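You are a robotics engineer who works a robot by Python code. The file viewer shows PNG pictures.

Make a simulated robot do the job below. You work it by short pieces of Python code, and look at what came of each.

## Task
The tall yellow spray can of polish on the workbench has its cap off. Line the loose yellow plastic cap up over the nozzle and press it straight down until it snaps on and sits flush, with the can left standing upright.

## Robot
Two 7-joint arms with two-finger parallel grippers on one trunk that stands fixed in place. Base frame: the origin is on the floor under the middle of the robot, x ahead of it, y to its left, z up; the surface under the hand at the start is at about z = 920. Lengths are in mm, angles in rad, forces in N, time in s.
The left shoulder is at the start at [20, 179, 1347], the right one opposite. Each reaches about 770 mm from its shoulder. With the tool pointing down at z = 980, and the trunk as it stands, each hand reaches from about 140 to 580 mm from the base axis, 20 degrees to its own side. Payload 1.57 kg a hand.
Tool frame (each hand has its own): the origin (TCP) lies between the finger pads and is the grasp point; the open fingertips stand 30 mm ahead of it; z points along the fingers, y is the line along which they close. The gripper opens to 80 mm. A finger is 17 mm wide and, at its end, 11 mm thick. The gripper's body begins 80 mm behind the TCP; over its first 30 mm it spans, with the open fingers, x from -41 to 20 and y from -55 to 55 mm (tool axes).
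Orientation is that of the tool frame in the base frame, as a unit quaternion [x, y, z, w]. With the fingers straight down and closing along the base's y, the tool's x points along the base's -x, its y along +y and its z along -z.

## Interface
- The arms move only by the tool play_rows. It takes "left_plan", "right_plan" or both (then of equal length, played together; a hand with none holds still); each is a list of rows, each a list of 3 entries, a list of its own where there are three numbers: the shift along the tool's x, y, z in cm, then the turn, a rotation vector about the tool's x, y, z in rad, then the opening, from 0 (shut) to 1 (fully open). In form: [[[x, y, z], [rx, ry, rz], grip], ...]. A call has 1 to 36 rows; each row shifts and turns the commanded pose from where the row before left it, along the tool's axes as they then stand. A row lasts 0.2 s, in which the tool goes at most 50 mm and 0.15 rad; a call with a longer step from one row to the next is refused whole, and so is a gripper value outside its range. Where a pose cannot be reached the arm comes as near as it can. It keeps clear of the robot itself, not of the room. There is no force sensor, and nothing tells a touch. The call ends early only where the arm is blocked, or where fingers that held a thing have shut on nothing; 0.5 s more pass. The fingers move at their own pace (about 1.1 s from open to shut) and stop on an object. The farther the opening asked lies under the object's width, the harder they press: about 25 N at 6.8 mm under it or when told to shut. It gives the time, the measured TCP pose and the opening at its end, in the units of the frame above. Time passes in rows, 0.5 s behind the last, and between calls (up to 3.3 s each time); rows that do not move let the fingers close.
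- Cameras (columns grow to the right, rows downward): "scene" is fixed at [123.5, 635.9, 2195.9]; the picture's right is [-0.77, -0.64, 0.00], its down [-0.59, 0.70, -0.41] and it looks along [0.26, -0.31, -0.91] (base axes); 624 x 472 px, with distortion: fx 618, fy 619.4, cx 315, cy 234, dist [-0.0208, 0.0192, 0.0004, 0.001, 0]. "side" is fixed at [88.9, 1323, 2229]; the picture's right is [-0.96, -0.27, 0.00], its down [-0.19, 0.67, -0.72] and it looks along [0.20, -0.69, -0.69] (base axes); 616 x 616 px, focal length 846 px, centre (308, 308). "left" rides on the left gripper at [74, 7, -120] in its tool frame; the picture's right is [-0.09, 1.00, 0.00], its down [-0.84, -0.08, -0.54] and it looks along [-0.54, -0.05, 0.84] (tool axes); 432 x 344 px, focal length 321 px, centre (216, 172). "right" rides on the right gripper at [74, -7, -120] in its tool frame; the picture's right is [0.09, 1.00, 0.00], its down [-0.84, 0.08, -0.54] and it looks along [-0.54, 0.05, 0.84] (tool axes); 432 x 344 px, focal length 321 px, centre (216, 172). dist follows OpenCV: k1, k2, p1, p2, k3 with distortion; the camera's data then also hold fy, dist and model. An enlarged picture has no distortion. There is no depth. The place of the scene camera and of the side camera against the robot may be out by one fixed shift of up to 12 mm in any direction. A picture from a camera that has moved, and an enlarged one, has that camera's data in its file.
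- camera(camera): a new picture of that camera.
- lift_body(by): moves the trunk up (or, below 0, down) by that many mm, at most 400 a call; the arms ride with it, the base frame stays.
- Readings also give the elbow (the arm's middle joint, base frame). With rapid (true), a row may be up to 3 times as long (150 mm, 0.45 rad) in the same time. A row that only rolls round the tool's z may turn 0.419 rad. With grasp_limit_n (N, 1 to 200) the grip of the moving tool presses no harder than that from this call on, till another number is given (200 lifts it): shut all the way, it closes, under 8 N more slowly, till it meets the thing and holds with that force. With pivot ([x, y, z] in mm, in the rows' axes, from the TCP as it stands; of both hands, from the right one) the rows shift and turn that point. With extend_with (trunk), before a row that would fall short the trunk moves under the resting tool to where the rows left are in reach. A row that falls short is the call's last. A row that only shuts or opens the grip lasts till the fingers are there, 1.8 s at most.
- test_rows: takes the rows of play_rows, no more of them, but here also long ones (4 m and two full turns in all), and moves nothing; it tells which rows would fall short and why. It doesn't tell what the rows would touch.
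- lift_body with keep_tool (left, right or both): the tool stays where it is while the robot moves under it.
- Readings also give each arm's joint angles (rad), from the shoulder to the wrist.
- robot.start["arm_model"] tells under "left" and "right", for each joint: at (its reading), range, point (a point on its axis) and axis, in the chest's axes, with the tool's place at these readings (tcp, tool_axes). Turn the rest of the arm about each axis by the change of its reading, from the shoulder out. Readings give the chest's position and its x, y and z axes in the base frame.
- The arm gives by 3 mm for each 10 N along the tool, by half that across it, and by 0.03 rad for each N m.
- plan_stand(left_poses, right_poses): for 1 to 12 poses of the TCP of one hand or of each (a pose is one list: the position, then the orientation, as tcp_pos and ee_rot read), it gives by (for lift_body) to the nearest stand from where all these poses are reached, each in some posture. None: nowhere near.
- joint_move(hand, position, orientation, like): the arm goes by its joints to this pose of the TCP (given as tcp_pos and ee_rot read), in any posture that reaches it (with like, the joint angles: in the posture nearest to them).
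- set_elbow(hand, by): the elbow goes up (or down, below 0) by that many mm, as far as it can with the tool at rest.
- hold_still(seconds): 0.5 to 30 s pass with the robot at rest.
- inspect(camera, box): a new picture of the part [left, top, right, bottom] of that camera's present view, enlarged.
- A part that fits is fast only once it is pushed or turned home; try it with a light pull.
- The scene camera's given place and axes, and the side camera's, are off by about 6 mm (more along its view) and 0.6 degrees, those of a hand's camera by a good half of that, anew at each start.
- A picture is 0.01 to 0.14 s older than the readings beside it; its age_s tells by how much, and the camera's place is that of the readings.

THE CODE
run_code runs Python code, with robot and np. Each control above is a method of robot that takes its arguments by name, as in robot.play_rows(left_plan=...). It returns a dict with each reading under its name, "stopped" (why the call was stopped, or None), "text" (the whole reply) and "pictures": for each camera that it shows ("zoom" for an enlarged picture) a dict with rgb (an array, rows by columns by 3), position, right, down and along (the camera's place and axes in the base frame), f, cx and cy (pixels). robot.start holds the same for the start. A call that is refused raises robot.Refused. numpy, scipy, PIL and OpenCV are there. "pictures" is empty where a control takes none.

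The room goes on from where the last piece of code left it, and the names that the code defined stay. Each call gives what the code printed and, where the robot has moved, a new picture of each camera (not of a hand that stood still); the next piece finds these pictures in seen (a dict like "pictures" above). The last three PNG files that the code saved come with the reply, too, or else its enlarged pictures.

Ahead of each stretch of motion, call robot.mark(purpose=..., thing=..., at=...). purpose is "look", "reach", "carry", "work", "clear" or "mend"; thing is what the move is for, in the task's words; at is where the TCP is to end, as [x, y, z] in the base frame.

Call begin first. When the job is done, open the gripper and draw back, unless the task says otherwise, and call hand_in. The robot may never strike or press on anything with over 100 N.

Request:
begin()

```text
The code runs in /workdir/runs/start0.
time: 0.0
left_tcp_pos: [376.4, 407.8, 1265.9]
left_ee_rot: [0.001, 1.0, 0.0, 0.001]
left_finger_gap: 79.8
left_joint angles: [-0.447, 2.066, 0.456, 1.532, 2.016, -1.548, 0.176]
left_elbow: [108.5, 429.7, 1468.9]
right_tcp_pos: [400.0, 24.2, 1325.0]
right_ee_rot: [0.001, 1.0, 0.0, 0.0]
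right_finger_gap: 80.1
right_joint angles: [1.922, 0.194, -1.405, 1.361, -1.271, 1.861, -1.901]
right_elbow: [292.7, -209.2, 1451.9]
trunk travel left (down, up): [-400.0, 170.0]
chest position: [-0.2, -0.0, 1347.0]
chest axes: [[1.0, -0.0002, 0.0], [0.0002, 1.0, 0.0], [0.0, 0.0, 1.0]]
at 0 s; pictures: scene, right, left, side
```

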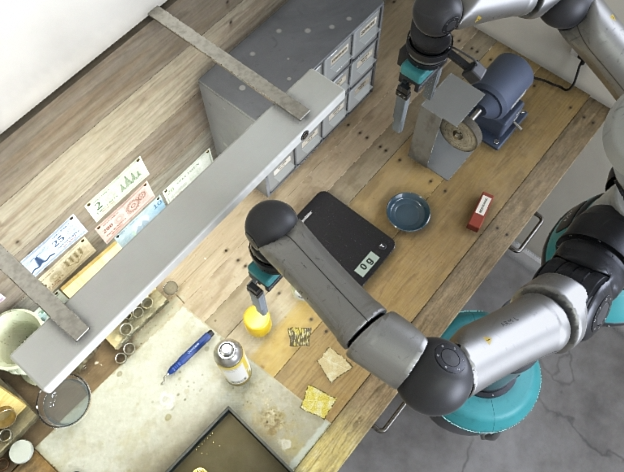

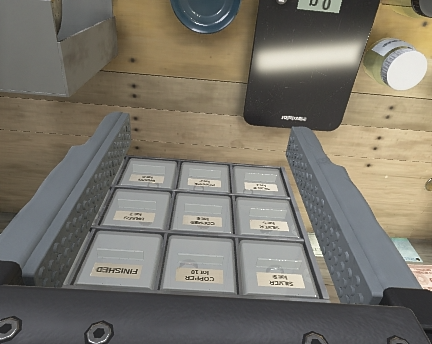

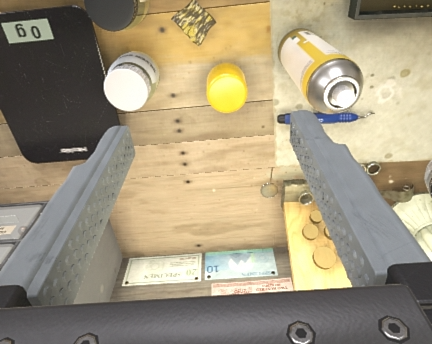

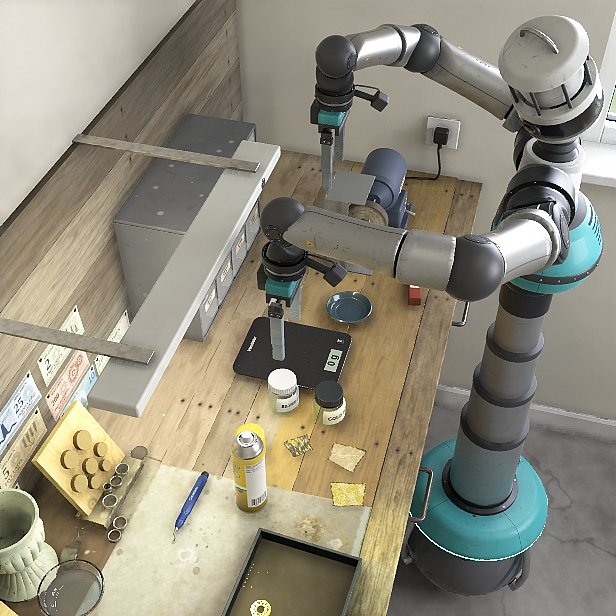

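```python
from PIL import Image
print(robot.start.keys())
for k,v in robot.start['pictures'].items():
    print(k,{a:b for a,b in v.items() if a!='rgb'})
Z={}
def insp(cam,box,name):
    r=robot.inspect(camera=cam,box=box); p=r['pictures']['zoom']; Z[name]=p
    Image.fromarray(p['rgb']).save(name+'.png'); print(name,p['rgb'].shape,{a:b for a,b in p.items() if a!='rgb'})
    return p
insp('scene',[195,295,295,395],'sc')
insp('side',[195,405,315,525],'sd')
insp('left',[195,10,375,130],'lf')
```

```text
dict_keys(['stopped', 'text', 'time', 'left_tcp_pos', 'left_ee_rot', 'left_finger_gap', 'left_joint angles', 'left_elbow', 'right_tcp_pos', 'right_ee_rot', 'right_finger_gap', 'right_joint angles', 'right_elbow', 'trunk travel left (down, up)', 'chest position', 'chest axes', 'pictures', 'arm_model'])
scene {'position': array([ 123.5,  635.9, 2195.9]), 'right': array([-0.7652, -0.6438,  0.    ]), 'down': array([-0.5879,  0.6987, -0.4076]), 'along': array([ 0.2624, -0.3119, -0.9132]), 'f': 618.0, 'cx': 315.0, 'cy': 234.0, 'fy': 619.4, 'dist': array([-0.0208,  0.0192,  0.0004,  0.001 ,  0.    ]), 'model': 'radial', 'age_s': 0.088}
right {'position': array([ 326.4,   17.1, 1446.4]), 'right': array([-0.0915,  0.9958,  0.    ]), 'down': array([0.8363, 0.0768, 0.5428]), 'along': array([ 0.5405,  0.0497, -0.8398]), 'f': 321.1, 'cx': 216.0, 'cy': 172.0, 'age_s': 0.117}
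left {'position': array([ 304.1,  414.1, 1387. ]), 'right': array([9.280e-02, 9.957e-01, 4.000e-04]), 'down': array([ 0.8374, -0.0783,  0.541 ]), 'along': array([ 0.5388, -0.0499, -0.841 ]), 'f': 321.1, 'cx': 216.0, 'cy': 172.0, 'age_s': 0.087}
side {'position': array([  88.9, 1323. , 2229. ]), 'right': array([-0.9619, -0.2735,  0.    ]), 'down': array([-0.19  ,  0.6682, -0.7193]), 'along': array([ 0.1967, -0.6919, -0.6947]), 'f': 846.2, 'cx': 308.0, 'cy': 308.0, 'age_s': 0.086}
sc (471, 624, 3) {'position': array([ 123.5,  635.9, 2195.9]), 'right': array([-0.7652, -0.6438,  0.    ]), 'down': array([-0.5879,  0.6987, -0.4076]), 'along': array([ 0.2624, -0.3119, -0.9132]), 'f': 2911.5, 'cx': 642.5, 'cy': -287.0, 'age_s': 0.088}
sd (616, 616, 3) {'position': array([  88.9, 1323. , 2229. ]), 'right': array([-0.9619, -0.2735,  0.    ]), 'down': array([-0.19  ,  0.6682, -0.7193]), 'along': array([ 0.1967, -0.6919, -0.6947]), 'f': 4343.9, 'cx': 580.1, 'cy': -497.9, 'age_s': 0.086}
lf (344, 432, 3) {'position': array([ 304.1,  414.1, 1387. ]), 'right': array([9.280e-02, 9.957e-01, 4.000e-04]), 'down': array([ 0.8374, -0.0783,  0.541 ]), 'along': array([ 0.5388, -0.0499, -0.841 ]), 'f': 770.6, 'cx': 50.4, 'cy': 412.8, 'age_s': 0.087}
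at 0 s; pictures: sc.png, sd.png, lf.png
```

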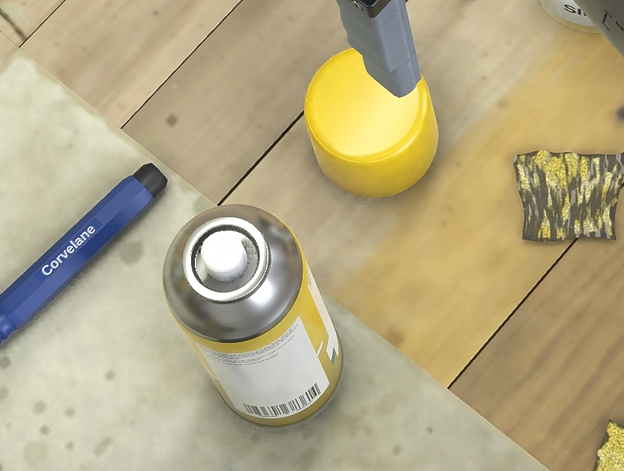

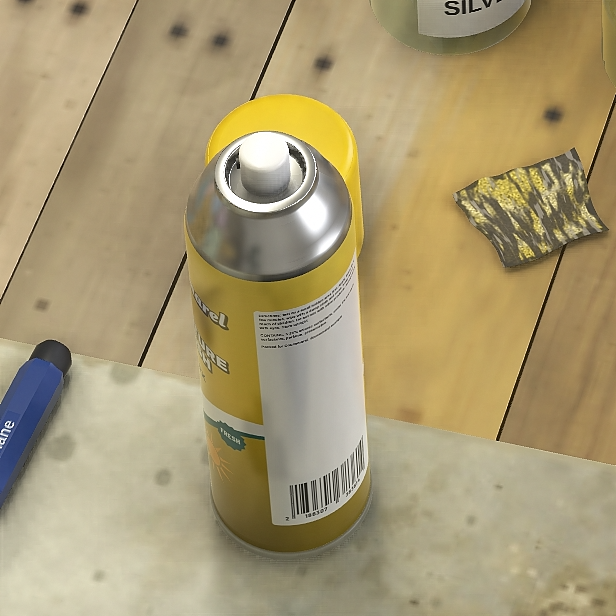

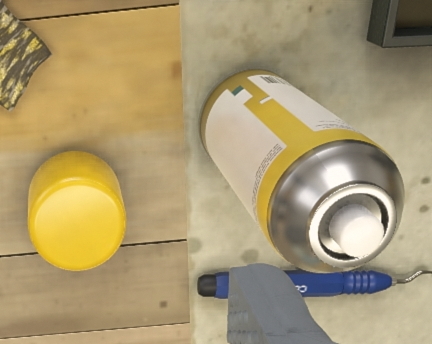

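```python
insp('left',[192,56,264,120],'lcap')
insp('left',[294,48,378,120],'lcan')
insp('scene',[225,298,291,344],'scap')
for n in ['lcap','lcan']:
    Image.fromarray(Z[n]['rgb']).resize((864,688),Image.LANCZOS).save(n+'.png')
```

```text
lcap (344, 432, 3) {'position': array([ 304.1,  414.1, 1387. ]), 'right': array([9.280e-02, 9.957e-01, 4.000e-04]), 'down': array([ 0.8374, -0.0783,  0.541 ]), 'along': array([ 0.5388, -0.0499, -0.841 ]), 'f': 1725.8, 'cx': 151.5, 'cy': 623.5, 'age_s': 0.087}
lcan (344, 432, 3) {'position': array([ 304.1,  414.1, 1387. ]), 'right': array([9.280e-02, 9.957e-01, 4.000e-04]), 'down': array([ 0.8374, -0.0783,  0.541 ]), 'along': array([ 0.5388, -0.0499, -0.841 ]), 'f': 1534.1, 'cx': -357.3, 'cy': 592.4, 'age_s': 0.087}
scap (471, 624, 3) {'position': array([ 123.5,  635.9, 2195.9]), 'right': array([-0.7652, -0.6438,  0.    ]), 'down': array([-0.5879,  0.6987, -0.4076]), 'along': array([ 0.2624, -0.3119, -0.9132]), 'f': 5826.4, 'cx': 850.0, 'cy': -583.2, 'age_s': 0.088}
at 0 s; pictures: scap.png, lcap.png, lcan.png
```

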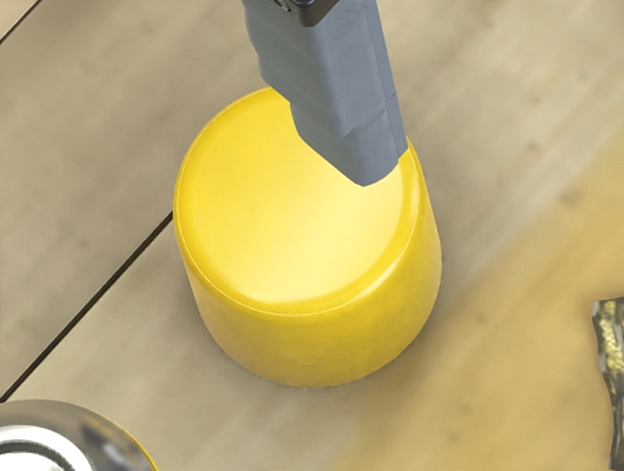

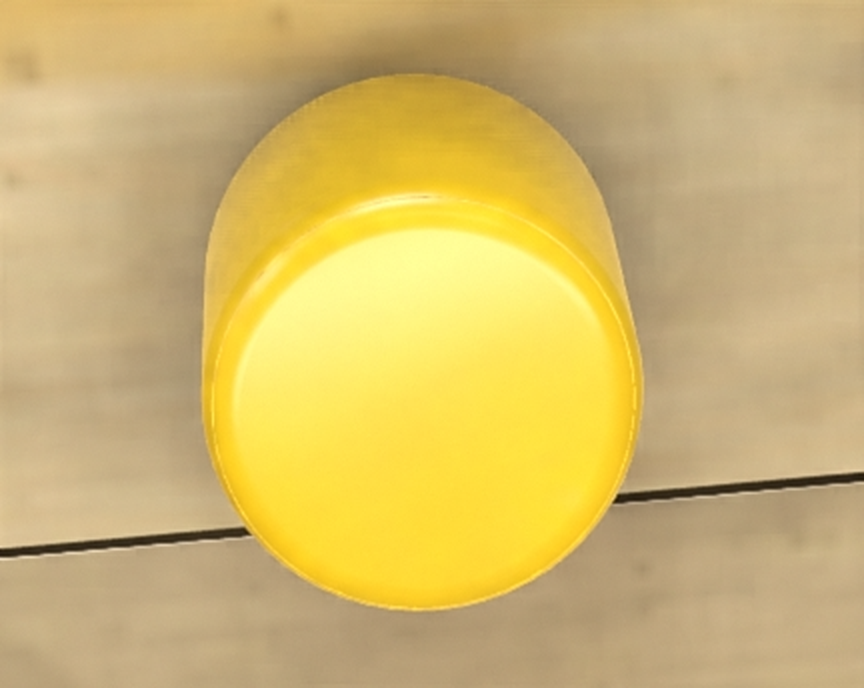

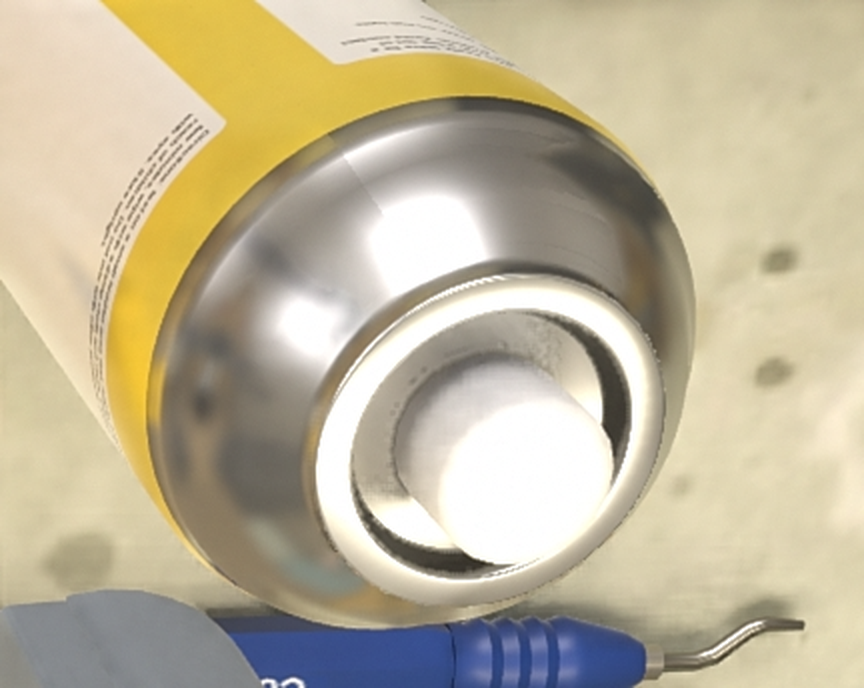

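```python
from scipy.spatial.transform import Rotation as R
from scipy.optimize import least_squares
import cv2
def ray(p,u,v):
    d=p['along']+p['right']*(u-p['cx'])/p['f']+p['down']*(v-p['cy'])/p.get('fy',p['f'])
    return np.array(p['position'],float),d/np.linalg.norm(d)
def proj(p,X):
    X=np.atleast_2d(X)-p['position']; z=X@p['along']
    return np.c_[p['cx']+p['f']*(X@p['right'])/z,p['cy']+p.get('fy',p['f'])*(X@p['down'])/z]
def tri(obs):
    A=np.zeros((3,3));b=np.zeros(3);rs=[ray(*o) for o in obs]
    for o,d in rs:
        M=np.eye(3)-np.outer(d,d);A+=M;b+=M@o
    X=np.linalg.solve(A,b)
    return X.round(1),[round(np.linalg.norm(np.cross(X-o,d)),1) for o,d in rs]
def atz(p,u,v,z):
    o,d=ray(p,u,v);return o+d*(z-o[2])/d[2]
noz=[(Z['sc'],224,253),(Z['sd'],264,150),(Z['lcan'],263,240.5)]
print(tri(noz),tri(noz[:2]),tri(noz[1:]),tri(noz[::2]))
cap=[(Z['scap'],295,196),(Z['sd'],282,148),(Z['lcap'],212,207)]
print(tri(cap),tri(cap[:2]),tri(cap[1:]),tri(cap[::2]))
# table features
print('foil corner',tri([(Z['sc'],523,240),(Z['sd'],505,271),(Z['lf'],51,52)]))
print('mat/gap',tri([(Z['sc'],218,204),(Z['sd'],139,366),(Z['lf'],187,240)]))
print('mat/gap2',tri([(Z['sc'],448,388),(Z['sd'],498,440),(Z['lf'],179,4)]))
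for z in (965,970,975):
    print(z,atz(Z['lcap'],212,207,z),np.linalg.norm(atz(Z['lcap'],101,200,z)-atz(Z['lcap'],322,196,z)), atz(Z['scap'],295,196,z))
print(atz(Z['lcap'],208,36,920),atz(Z['scap'],330,386,920))
```

```text
(array([ 417.6,  528. , 1105.8]), [np.float64(9.6), np.float64(6.7), np.float64(5.5)]) (array([ 411.4,  539.2, 1130. ]), [np.float64(3.9), np.float64(3.9)]) (array([ 419.5,  522.3, 1105.6]), [np.float64(3.1), np.float64(3.1)]) (array([ 424.4,  533.5, 1077.3]), [np.float64(2.9), np.float64(2.9)])
(array([452.9, 424.5, 966.8]), [np.float64(12.0), np.float64(5.9), np.float64(8.9)]) (array([445.6, 441.1, 996.2]), [np.float64(3.7), np.float64(3.7)]) (array([456.9, 415.6, 959.8]), [np.float64(3.1), np.float64(3.1)]) (array([479.5, 418.4, 871.6]), [np.float64(5.1), np.float64(5.1)])
foil corner (array([369.9, 418. , 915.7]), [np.float64(11.9), np.float64(6.4), np.float64(9.6)])
mat/gap (array([487.1, 493.3, 911.3]), [np.float64(12.0), np.float64(6.6), np.float64(7.9)])
mat/gap2 (array([352.4, 488.5, 913.5]), [np.float64(11.7), np.float64(6.6), np.float64(8.3)])
965 [451.76307909 415.79494137 965.        ] 55.453047584769514 [449.97231036 436.03174716 965.        ]
970 [450.01351654 415.77485912 970.        ] 54.79602095461819 [448.6461575  436.84362567 970.        ]
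975 [448.263954   415.75477688 975.        ] 54.13899432446687 [447.32000464 437.65550419 975.        ]
[421.06870737 418.36053406 920.        ] [426.40939306 456.13596712 920.        ]
at 0 s; pictures: none, as the robot has not moved
```

```python
S=robot.start['pictures']
print('lamp corner',tri([(S['scene'],48,390),(S['side'],136,406)]),tri([(S['scene'],345,91),(S['side'],279,146)]))
print('silver jar',tri([(S['left'],128,87),(S['side'],282,379),(S['right'],406,69)]))
print('gold jar',atz(S['side'],329,391,985))
insp('side',[215,190,375,380],'g1')
insp('scene',[215,190,335,330],'g2')
insp('scene',[360,20,500,150],'g3')
q=[0,1,0,0]
print(robot.plan_stand(left_poses=[[451,416,955]+q,[451,416,1170]+q,[419,521,1170]+q,[419,521,1090]+q])['text'])
print(robot.start['arm_model']['left'])
```

```text
lamp corner (array([ 467.5,  744.7, 1422.3]), [np.float64(4.8), np.float64(4.8)]) (array([ 465.4,  163.9, 1430.9]), [np.float64(4.3), np.float64(4.3)])
silver jar (array([426.8, 293.3, 989.9]), [np.float64(5.0), np.float64(7.1), np.float64(2.2)])
gold jar [339.55619572 293.75284994 985.        ]
g1 (616, 616, 3) {'position': array([  88.9, 1323. , 2229. ]), 'right': array([-0.9619, -0.2735,  0.    ]), 'down': array([-0.19  ,  0.6682, -0.7193]), 'along': array([ 0.1967, -0.6919, -0.6947]), 'f': 2743.5, 'cx': 350.1, 'cy': 382.6, 'age_s': 0.086}
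g2 (471, 624, 3) {'position': array([ 123.5,  635.9, 2195.9]), 'right': array([-0.7652, -0.6438,  0.    ]), 'down': array([-0.5879,  0.6987, -0.4076]), 'along': array([ 0.2624, -0.3119, -0.9132]), 'f': 2082.1, 'cx': 447.0, 'cy': 148.1, 'age_s': 0.088}
g3 (471, 624, 3) {'position': array([ 123.5,  635.9, 2195.9]), 'right': array([-0.7652, -0.6438,  0.    ]), 'down': array([-0.5879,  0.6987, -0.4076]), 'along': array([ 0.2624, -0.3119, -0.9132]), 'f': 2232.7, 'cx': -104.4, 'cy': 773.9, 'age_s': 0.088}
by: 0.0
{'at': [-0.44715, 2.06612, 0.45623, 1.5317, 2.01516, -1.54898, 0.17558], 'range': [[-1.15192, 2.96706], [-0.40143, 2.56563], [-2.56563, 2.56563], [0.03491, 2.51327], [-2.86234, 2.86234], [-2.00713, 2.00713], [-3.00197, 3.00197]], 'point': [[20.0, 113.2, 0.0], [20.0, 179.2, 0.0], [38.0, 256.1, 37.4], [107.5, 429.5, 123.7], [196.9, 439.6, 134.0], [376.8, 407.6, 130.0], [376.8, 407.6, 75.0]], 'axis': [[0.0, -1.0, 0.0], [0.9017, 0.0, -0.4324], [-0.2056, -0.8798, -0.4287], [0.0558, 0.4268, -0.9026], [-0.9843, 0.1749, 0.0218], [-0.175, -0.9846, -0.0001], [0.0, -0.0001, 1.0]], 'slides': [False, False, False, False, False, False, False], 'tcp': [376.8, 407.6, -80.0], 'tool_axes': [[-1.0, 0.0002, 0.0], [0.0002, 1.0, 0.0001], [0.0, 0.0001, -1.0]]}
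at 0 s; pictures: scene, side, g1.png, g2.png, g3.png
```

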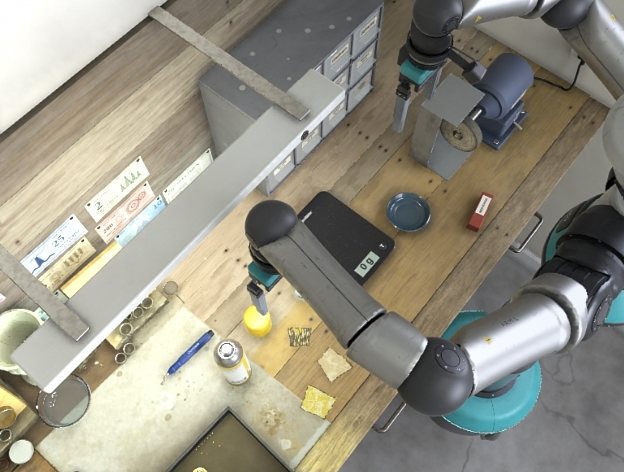

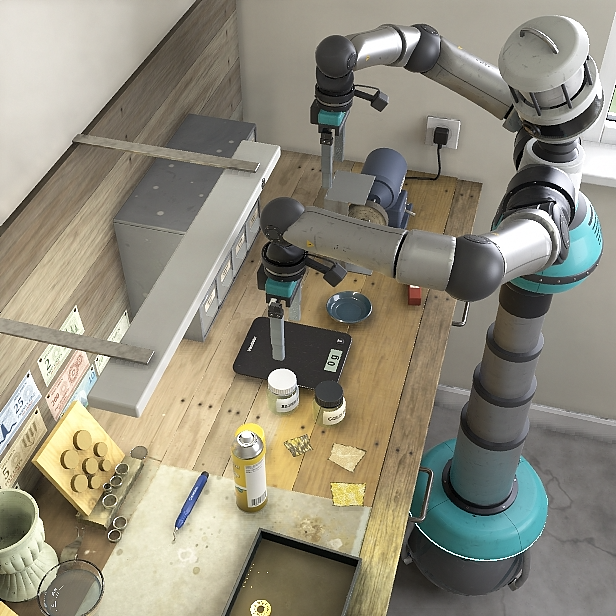

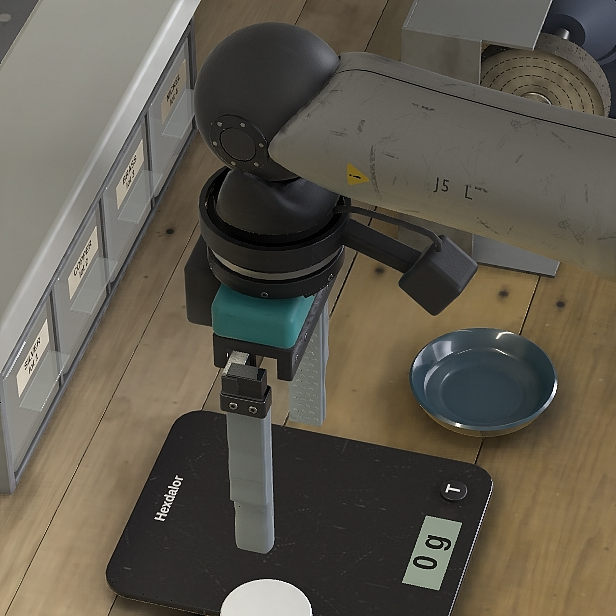

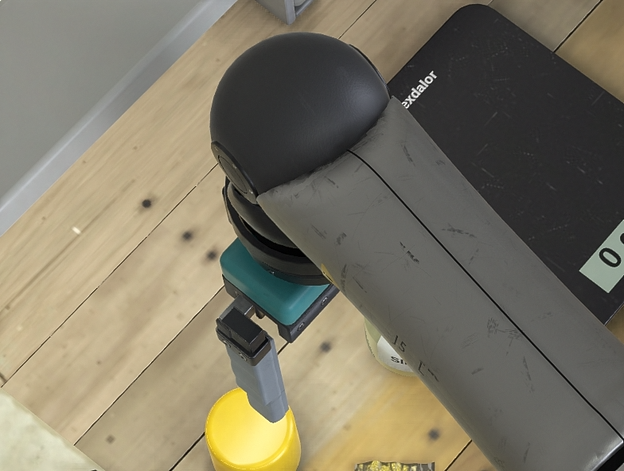

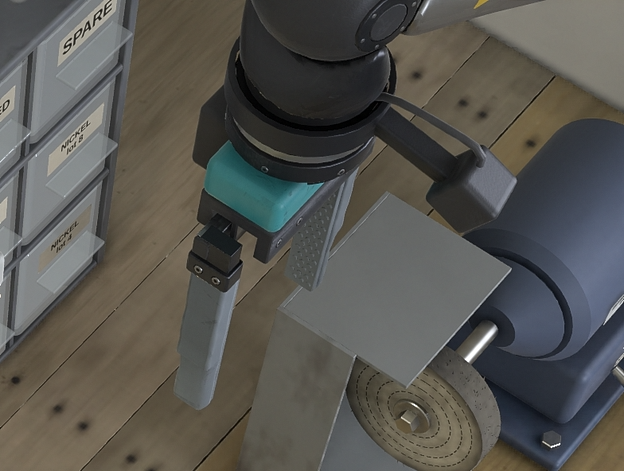

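```python
insp('side',[75,350,175,450],'l1')
insp('scene',[0,335,92,405],'l2')
insp('side',[230,20,400,190],'l3')
for n in ['g1','g2']:
    print(n,proj(Z[n],[[376.4,407.8,1476],[376.4,407.8+51,1235.9],[376.4,407.8-40,1235.9]]).round(1))
for n in ['g3','l3']:
    print(n,proj(Z[n],[[400,24.2,1535],[400,24.2+51,1295],[400,24.2-40,1295]]).round(1))
```

```text
l1 (616, 616, 3) {'position': array([  88.9, 1323. , 2229. ]), 'right': array([-0.9619, -0.2735,  0.    ]), 'down': array([-0.19  ,  0.6682, -0.7193]), 'along': array([ 0.1967, -0.6919, -0.6947]), 'f': 5212.7, 'cx': 1435.3, 'cy': -258.7, 'age_s': 0.086}
l2 (471, 624, 3) {'position': array([ 123.5,  635.9, 2195.9]), 'right': array([-0.7652, -0.6438,  0.    ]), 'down': array([-0.5879,  0.6987, -0.4076]), 'along': array([ 0.2624, -0.3119, -0.9132]), 'f': 4135.4, 'cx': 2121.3, 'cy': -676.4, 'age_s': 0.088}
l3 (616, 616, 3) {'position': array([  88.9, 1323. , 2229. ]), 'right': array([-0.9619, -0.2735,  0.    ]), 'down': array([-0.19  ,  0.6682, -0.7193]), 'along': array([ 0.1967, -0.6919, -0.6947]), 'f': 3066.3, 'cx': 282.6, 'cy': 1043.6, 'age_s': 0.086}
g1 [[290.7 100.9]
 [268.1 550.5]
 [320.3 424.4]]
g2 [[324.8 109.8]
 [281.2 396. ]
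 [404.6 260.2]]
g3 [[365.  -51.7]
 [207.3 383.5]
 [318.3 264.4]]
l3 [[401.6 133.9]
 [364.5 612.8]
 [408.  515.4]]
at 0 s; pictures: l1.png, l2.png, l3.png
```

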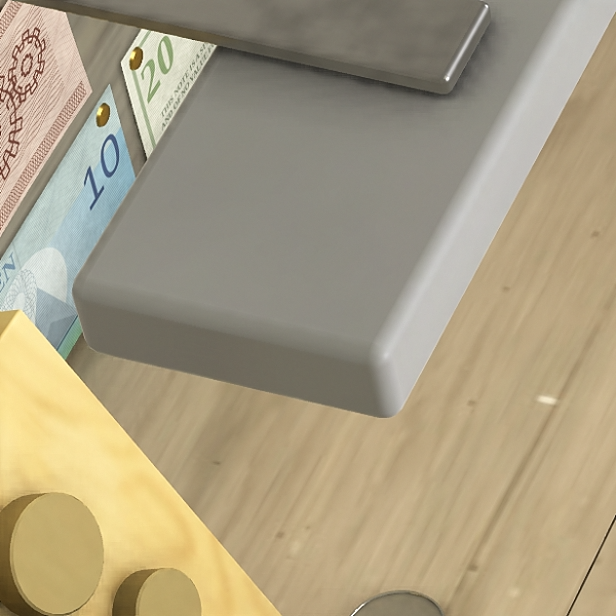

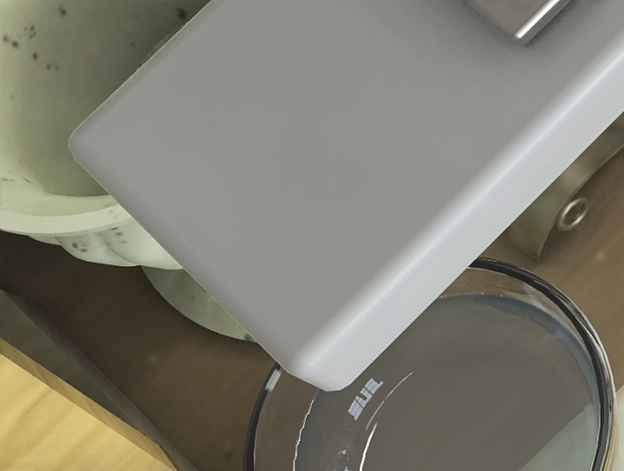

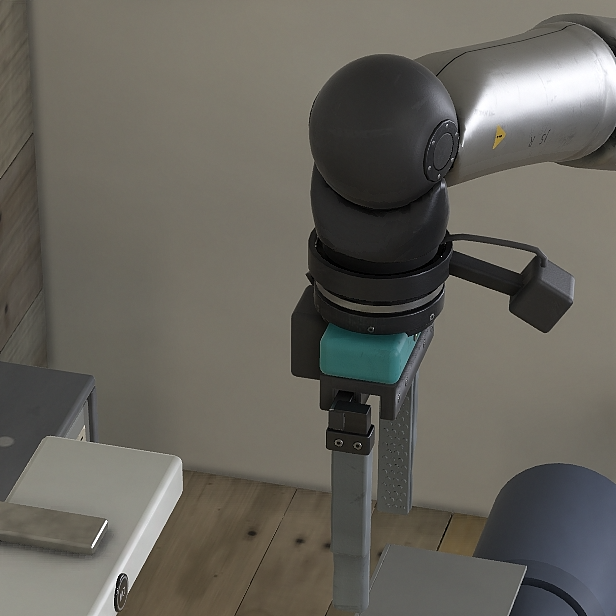

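```python
camof={'sc':'scene','scap':'scene','g2':'scene','g3':'scene','l2':'scene','sd':'side','g1':'side','l1':'side','l3':'side','lf':'left','lcap':'left','lcan':'left'}
def corr(p,c):
    # c: 3 shift (mm), 3 rotvec, both in the camera's own axes
    M=np.c_[p['right'],p['down'],p['along']];q=dict(p)
    q['position']=p['position']+M@c[:3];M2=M@R.from_rotvec(c[3:]).as_matrix()
    q['right'],q['down'],q['along']=M2.T;return q
known=[('g1',(272,100),[376.4,407.8,1476]),('g2',(296,118),[376.4,407.8,1476]),('l3',(383,130),[400,24.2,1535]),
('g1',(253,551),[376.4,456.8,1235.9]),('g2',(264,415),[376.4,456.8,1235.9]),('g1',(305,423),[376.4,367.8,1235.9]),
('l3',(347,611),[400,73.2,1295]),('g3',(188,403),[400,73.2,1295]),('l3',(394,512),[400,-15.8,1295]),('g3',(299,286),[400,-15.8,1295])]
free={'noz':[('sc',224,253),('sd',264,150),('lcan',263,240.5)],
'cap':[('scap',295,196),('sd',282,148),('lcap',212,207)],
'g1':[('sc',218,204),('sd',139,366),('lf',187,240)],
'g2':[('sc',448,388),('sd',498,440),('lf',179,4)],
'lampT':[('l1',380,353),('l2',300,360)],'lampB':[('l1',392,415),('l2',338,391)],'brk':[('l1',448,88),('l2',521,41)]}
names=list(free);cams=['scene','side','left']
x0=np.r_[np.zeros(18),np.concatenate([tri([(Z[n],u,v) for n,u,v in free[k]])[0] for k in names])]
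def res(x):
    C={c:x[6*i:6*i+6] for i,c in enumerate(cams)};r=[]
    def e(n,uv,X):
        p=corr(Z[n],C[camof[n]]);d=np.linalg.norm(np.array(X)-p['position'])
        return (proj(p,X)[0]-uv)*d/p['f']/0.8
    for n,uv,X in known:r+=list(e(n,uv,X))
    for i,k in enumerate(names):
        for n,u,v in free[k]:r+=list(e(n,(u,v),x[18+3*i:21+3*i]))
    for c in cams:
        s=(2,0.004) if c=='left' else (9,0.007)
        r+=list(C[c][:3]/s[0])+list(C[c][3:]/s[1])
    return np.array(r)
s=least_squares(res,x0,x_scale='jac');C={c:s.x[6*i:6*i+6] for i,c in enumerate(cams)}
np.set_printoptions(suppress=True,precision=4)
print(C,np.abs(s.fun).max())
for i,k in enumerate(names):print(k,s.x[18+3*i:21+3*i].round(1))
```

```text
{'scene': array([8.823 , 9.3173, 4.2326, 0.0183, 0.001 , 0.001 ]), 'side': array([ 8.6202,  0.3318,  7.3129,  0.0004, -0.0004,  0.0022]), 'left': array([ 1.3182, -0.5227,  0.5706, -0.0015,  0.0022, -0.0002])} 2.6083682656082923
noz [ 413.4  521.5 1111.7]
cap [450.4 418.3 970.5]
g1 [484.  486.6 917.4]
g2 [350.7 481.8 917.7]
lampT [ 466.3  736.  1415.5]
lampB [ 465.1  737.4 1397.6]
brk [ 479.6  669.8 1419.6]
at 0 s; pictures: none, as the robot has not moved
```

```python
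from scipy.interpolate import CubicSpline
R0=R.from_quat([0,1,0,0])
cur=dict(robot.start)
def rows_to(pts,grip,step=35,start=None,ease=True):
    P=np.array([cur['left_tcp_pos'] if start is None else start]+list(pts),float)
    t=np.r_[0,np.cumsum(np.linalg.norm(np.diff(P,axis=0),axis=1))]
    cs=CubicSpline(t,P,bc_type='natural');n=max(1,int(np.ceil(t[-1]/step)))
    u=np.linspace(0,1,n+1)
    if ease:u=0.55*u+0.45*(1-np.cos(np.pi*u))/2
    Q=cs(u*t[-1]);rows_to.Q=Q
    return [[(R0.inv().apply(d)/10).tolist(),[0,0,0],grip] for d in np.diff(Q,axis=0)]
def lampclear(Q):
    return min(np.hypot(max(464-q[0],0),max(1396-(q[2]+210),0))-35 for q in Q)
def play(rows,**k):
    global cur
    r=robot.play_rows(left_plan=rows,**k);cur=r;print(r['text']);return r
rows=rows_to([[398,411,1170],[438,416,1085],[450,417,1025]],1)
print(rows_to.Q.round(0),lampclear(rows_to.Q))
t=robot.test_rows(left_plan=rows+[[[0,0,6.7],[0,0,0],1],[[2,0,-20],[0,0,0],1],[[1.6,10.4,0],[0,0,0],1],[[0,0,6],[0,0,0],1]]);print(t['text'])
```

```text
[[ 376.  408. 1266.]
 [ 380.  408. 1244.]
 [ 385.  409. 1215.]
 [ 394.  410. 1180.]
 [ 410.  413. 1144.]
 [ 428.  415. 1109.]
 [ 441.  416. 1076.]
 [ 447.  417. 1047.]
 [ 450.  417. 1025.]] 33.24855251883541
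left hand would fall short: row 8, 9, 10 (row 8: joint 1, 2, 5 at its end (1 is at the shoulder); short by 10.0 mm and 0.0 rad; another posture of the arm reaches the last pose; with extend_with the robot looks for a place from which the rows are in reach)
at 0 s; pictures: scene, side
```

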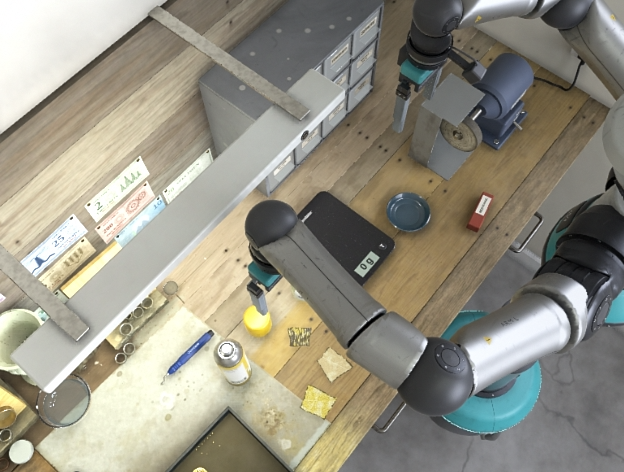

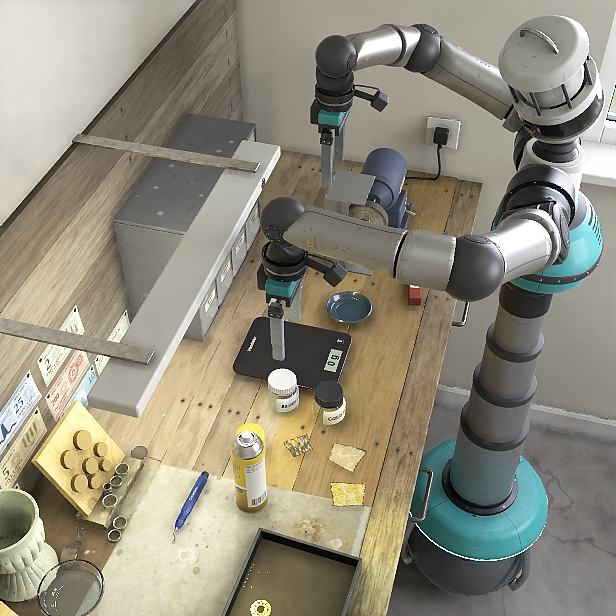

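```python
for dz in (80,110,140,170):
    P=np.array([[376.4,407.8,1265.9-dz],[425,414,1075],[450,417,1025],[450,417,953],[450,417,1000],[415,430,1170],[413,521,1170],[413,521,1085]])
    rr=[[(R0.inv().apply(d)/10).tolist(),[0,0,0],1] for d in np.diff(P,axis=0)]
    print(dz,robot.test_rows(left_plan=rr)['text'])
print('grinder top',tri([(corr(S['scene'],C['scene']),452,74),(corr(S['side'],C['side']),336,172)]))
```

```text
80 left hand would fall short: row 3 (row 3: joint 1, 2 at its end (1 is at the shoulder); short by 6.0 mm and 0.0 rad; another posture of the arm reaches the last pose; with extend_with the robot looks for a place from which the rows are in reach)
110 every row is in reach
140 every row is in reach
170 every row is in reach
grinder top (array([ 457.7, -243.8, 1106.8]), [np.float64(1.5), np.float64(1.5)])
at 0 s; pictures: scene, side
```

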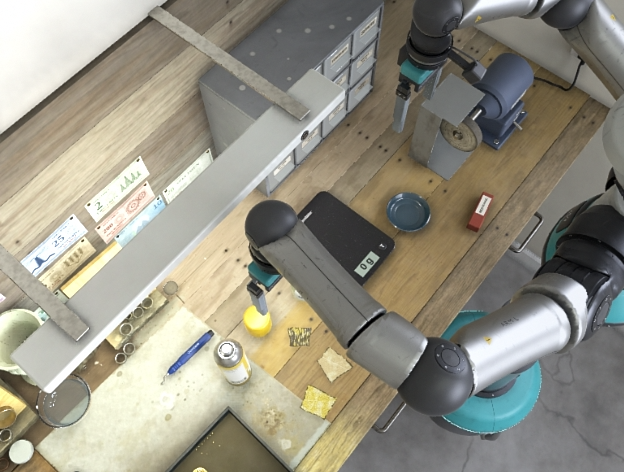

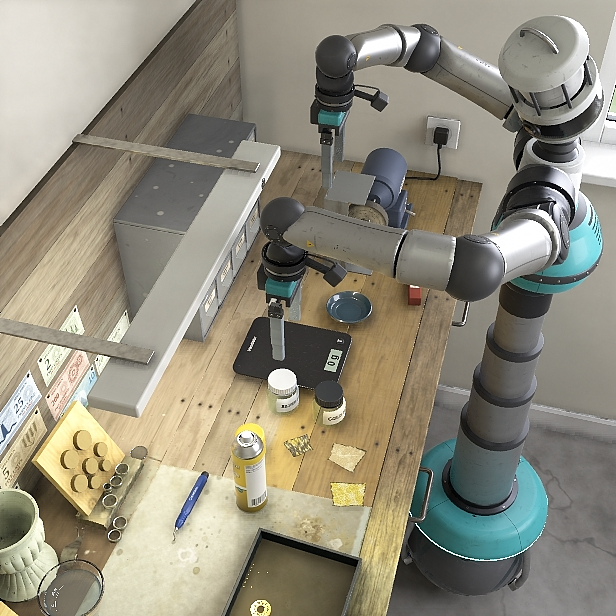

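```python
robot.mark(purpose='reach',thing='yellow plastic cap',at=[450,417,958])
cur=robot.lift_body(by=-130);print(cur['text'])
L={'0':S['left']}
L['1']=robot.camera(camera='left')['pictures']['left']
P=np.array([cur['left_tcp_pos'],[425,414,1075],[450,417,1025],[450,417,953],[450,417,1000],[415,430,1170],[413,521,1170],[413,521,1085]])
print(robot.test_rows(left_plan=[[(R0.inv().apply(d)/10).tolist(),[0,0,0],1] for d in np.diff(P,axis=0)])['text'])
```

```text
time: 2.2
left_tcp_pos: [377.5, 406.8, 1135.7]
left_ee_rot: [0.001, 1.0, 0.0, 0.001]
left_finger_gap: 79.8
left_joint angles: [-0.447, 2.066, 0.457, 1.531, 2.016, -1.55, 0.175]
left_elbow: [105.2, 428.0, 1340.5]
right_tcp_pos: [400.5, 25.2, 1195.8]
right_ee_rot: [0.001, 1.0, 0.0, 0.0]
right_finger_gap: 80.1
right_joint angles: [1.922, 0.194, -1.401, 1.36, -1.271, 1.862, -1.901]
right_elbow: [290.6, -207.2, 1320.0]
trunk travel left (down, up): [-270.0, 300.0]
chest position: [0.4, 0.1, 1216.0]
chest axes: [[1.0, 0.0, 0.0001], [0.0, 1.0, 0.0001], [-0.0001, -0.0001, 1.0]]
every row is in reach
at 2 s; pictures: scene, right, left, side
```

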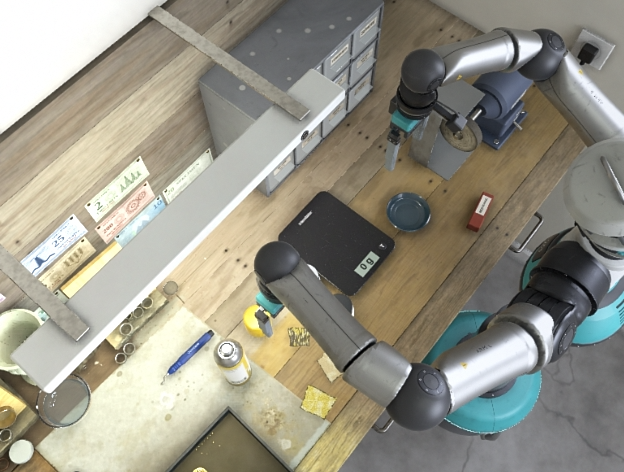

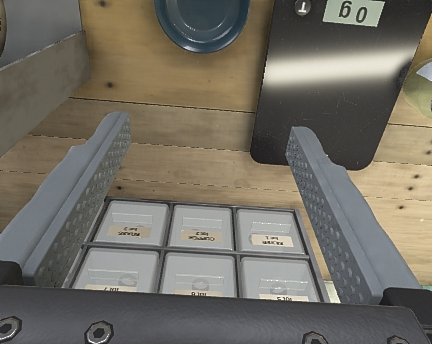

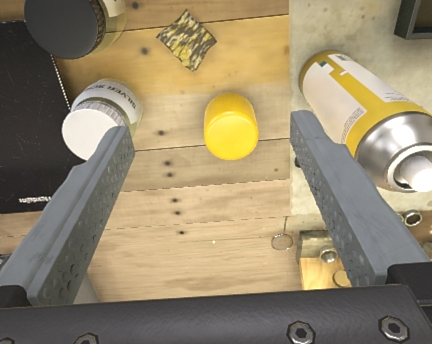

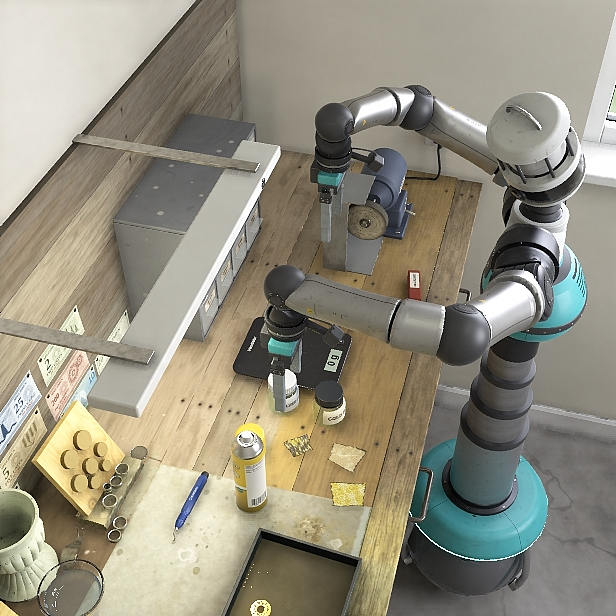

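```python
def insp(cam,box,name,up=1,save=True):
    r=robot.inspect(camera=cam,box=box); p=r['pictures']['zoom']; Z[name]=p; camof[name]=cam
    im=Image.fromarray(p['rgb'])
    if save: im.resize((im.width*up,im.height*up),Image.LANCZOS).save(name+'.png')
    return p
insp('left',[312,104,432,200],'lcan1',2)
insp('left',[182,87,282,167],'lcap1',2)
rows=rows_to([[425,414,1085],[450,417,1020]],1)
print(rows_to.Q.round(0))
play(rows)
```

```text
[[ 378.  407. 1136.]
 [ 399.  410. 1116.]
 [ 425.  414. 1085.]
 [ 442.  416. 1048.]
 [ 450.  417. 1020.]]
time: 3.4
left_tcp_pos: [449.6, 418.3, 1021.7]
left_ee_rot: [0.002, 1.0, 0.0, 0.0]
left_finger_gap: 79.8
left_joint angles: [-0.97, 2.227, 0.546, 1.215, 2.112, -1.244, 0.021]
left_elbow: [190.2, 401.5, 1304.0]
right_tcp_pos: [401.2, 24.3, 1195.6]
right_ee_rot: [0.001, 1.0, 0.0, 0.0]
right_finger_gap: 80.1
right_joint angles: [1.92, 0.194, -1.403, 1.361, -1.272, 1.862, -1.901]
right_elbow: [290.6, -207.2, 1320.0]
left joints allow a turn about the tool's z of: [2.967, -3.316]
trunk travel left (down, up): [-270.0, 300.0]
chest position: [0.4, 0.2, 1216.0]
chest axes: [[1.0, 0.0, 0.0001], [0.0, 1.0, 0.0], [-0.0001, 0.0, 1.0]]
at 3 s; pictures: scene, left, side, lcan1.png, lcap1.png
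```

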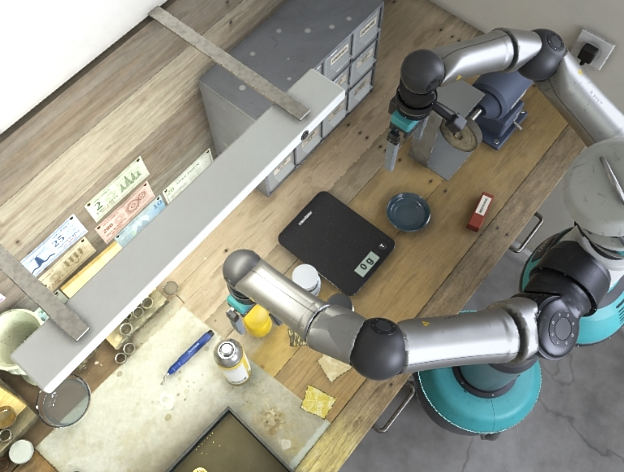

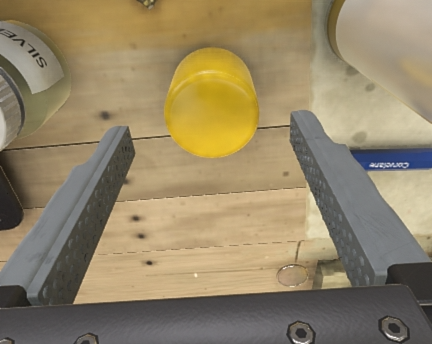

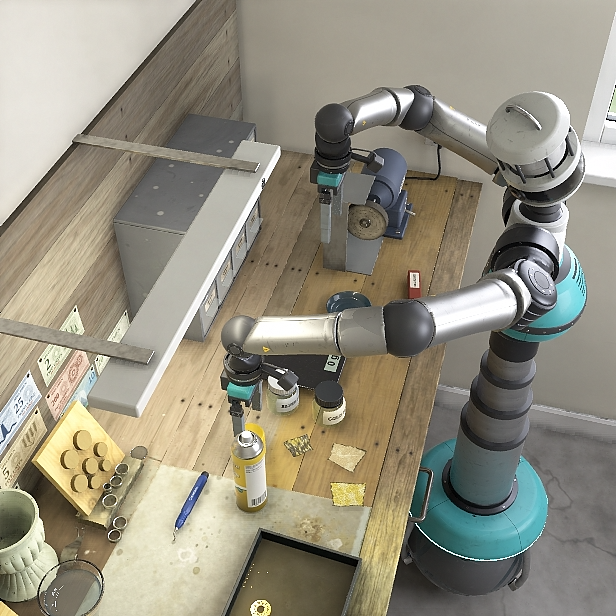

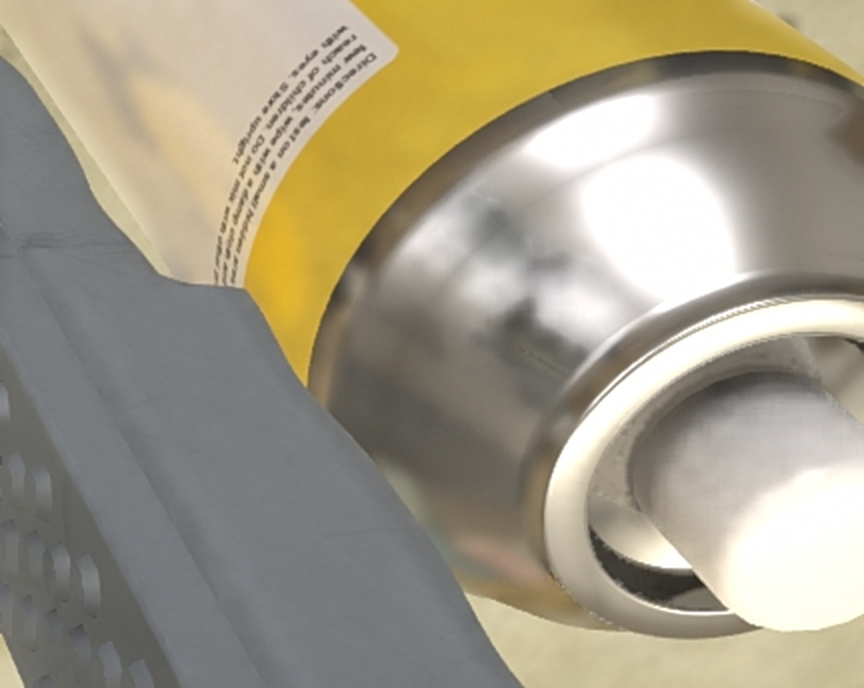

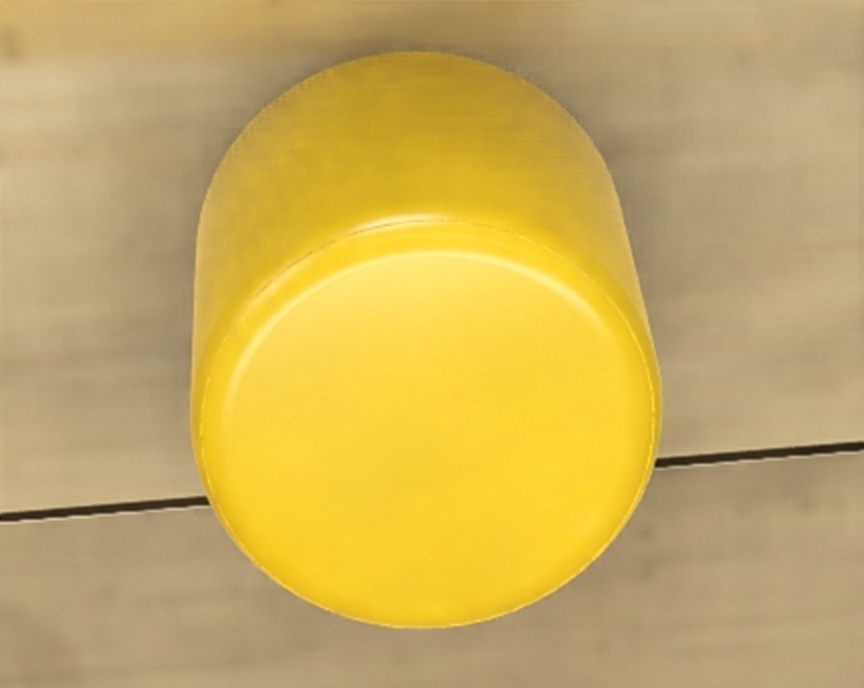

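```python
L['2']=seen['left']
insp('left',[132,38,292,166],'lcap2',2)
insp('left',[80,90,350,200],'lfing',2)
insp('side',[195,340,315,480],'sd2')
```

```text
at 3 s; pictures: lcap2.png, lfing.png, sd2.png
```

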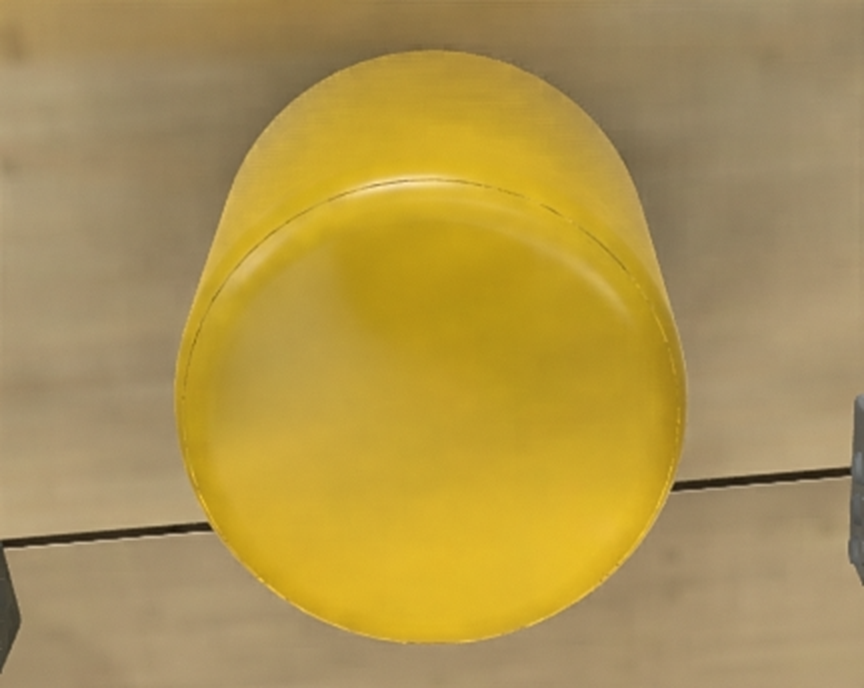

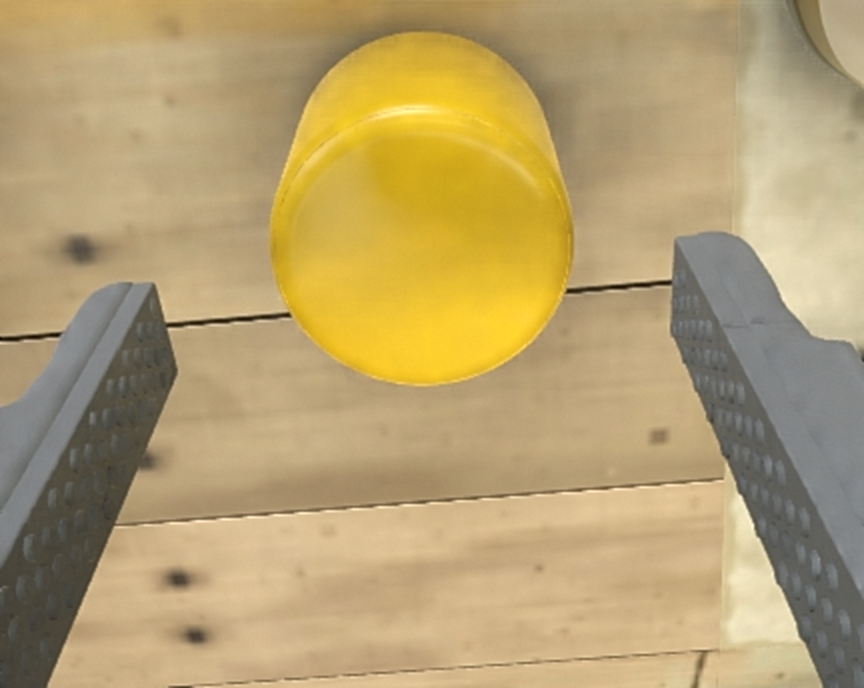

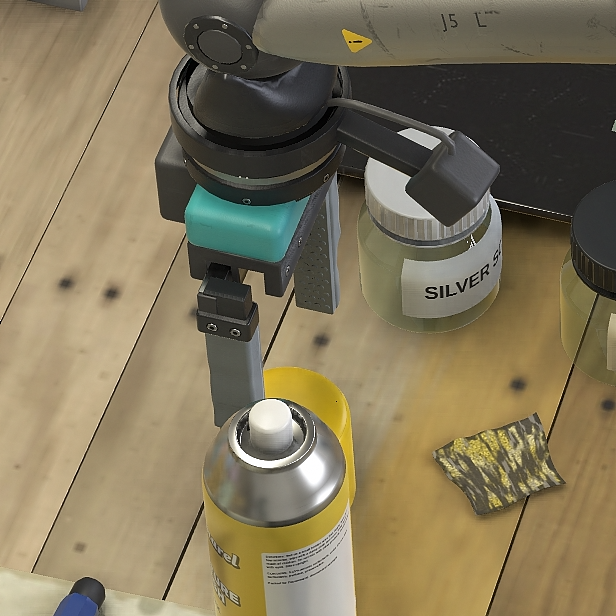

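```python
seam={'lcap':[(420,196),(213,410),(634,400),(420,609),(265,272),(240,513)],
'lcap1':[(430,220),(203,430),(652,410),(425,627),(290,266),(260,567)],
'lcap2':[(430,179),(186,400),(679,410),(430,643),(290,221),(570,218),(215,300),(650,302),(262,580)]}
bot={'lcap':[(415,73),(300,110),(530,107),(230,195),(600,195)],'lcap1':[(412,51),(300,85),(520,78),(225,163),(595,150)],'lcap2':[(433,50),(330,79),(540,80),(260,143),(620,160)]}
def circres(obs,c,r,cc=np.zeros(6)):
    o=[]
    for n,ps in obs.items():
        p=corr(Z[n],cc)
        for u,v in ps:o.append(np.linalg.norm(atz(p,u/2,v/2,c[2])[:2]-c[:2])-r)
    return o
sh={'lcan':[(470,96),(330,131),(220,218),(160,340),(148,420),(570,118),(650,183)],'lcan1':[(730,50),(550,90),(440,160),(350,265),(310,370),(850,76)]}
ring={'lcan':[(317,470),(665,395),(455,606),(510,277),(380,327),(620,522),(350,555)],'lcan1':[(545,520),(810,297),(600,398),(700,326),(700,638),(590,612)]}
for cc in (np.zeros(6),C['left']):
    s=least_squares(lambda x:circres(seam,x[:3],x[3],cc)+circres(bot,np.r_[x[:2],x[4]],x[5],cc),[450,417,968,26,920,27]);print('cap',s.x.round(1),np.abs(s.fun).max())
    s=least_squares(lambda x:circres(sh,x[:3],x[3],cc)+circres(ring,np.r_[x[:2],x[4]],x[5],cc),[414,521,1075,26,1095,16]);print('can',s.x.round(1),np.abs(s.fun).max())
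    print('noz',tri([(corr(Z['lcan'],cc),263,240.5),(corr(Z['lcan1'],cc),412,273)]))
    f=np.array([atz(corr(Z['lfing'],cc),u/2,v/2,1021.7-30) for u,v in [(153,283),(177,372),(675,238),(671,330)]])-cur['left_tcp_pos'];print(f.round(1),f.mean(0))
```

```text
cap [450.3 416.2 968.2  26.5 915.2  27.8] 0.725472002760327
can [ 412.2  518.9 1082.1   26.6 1104.6   16.1] 0.8682614499187622
noz (array([ 412.3,  519.1, 1114.6]), [np.float64(0.4), np.float64(0.4)])
[[ -8.5 -43.8 -30. ]
 [  7.8 -43.6 -30. ]
 [ -8.6  38.8 -30. ]
 [  7.4  38.6 -30. ]] [ -0.4721  -2.5043 -30.    ]
cap [450.4 418.2 968.5  26.5 916.   27.7] 0.49658344251220043
can [ 412.8  521.1 1080.8   26.7 1103.4   16.2] 0.9152068938298328
noz (array([ 412.8,  521.2, 1113.6]), [np.float64(0.4), np.float64(0.4)])
[[ -8.5 -41.9 -30. ]
 [  7.7 -41.7 -30. ]
 [ -8.7  40.3 -30. ]
 [  7.3  40.2 -30. ]] [ -0.5303  -0.7914 -30.    ]
at 3 s; pictures: none, as the robot has not moved
```

```python
robot.mark(purpose='reach',thing='yellow plastic cap',at=[450.7,419,957])
rows=rows_to([[450.7,419,957]],1,step=22)
for r_,g in zip(rows,(0.95,0.9,0.88)): r_[2]=g
rows+=[[[0,0,0],[0,0,0],0]]
play(rows)
insp('left',[110,90,320,270],'lcap3',2)
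```

```text
time: 5.3
left_tcp_pos: [451.1, 419.4, 956.0]
left_ee_rot: [0.002, 1.0, 0.0, 0.0]
left_finger_gap: 56.0
left_joint angles: [-1.14, 2.239, 0.562, 1.185, 2.119, -1.101, 0.01]
left_elbow: [204.7, 397.6, 1275.2]
right_tcp_pos: [401.3, 24.4, 1195.4]
right_ee_rot: [0.001, 1.0, 0.0, 0.0]
right_finger_gap: 80.1
right_joint angles: [1.92, 0.194, -1.403, 1.361, -1.272, 1.862, -1.901]
right_elbow: [290.6, -207.2, 1320.0]
left joints allow a turn about the tool's z of: [2.967, -3.316]
trunk travel left (down, up): [-270.0, 300.0]
chest position: [0.5, 0.2, 1215.9]
chest axes: [[1.0, 0.0, 0.0], [0.0, 1.0, 0.0], [0.0, 0.0, 1.0]]
at 5 s; pictures: scene, left, side, lcap3.png
```

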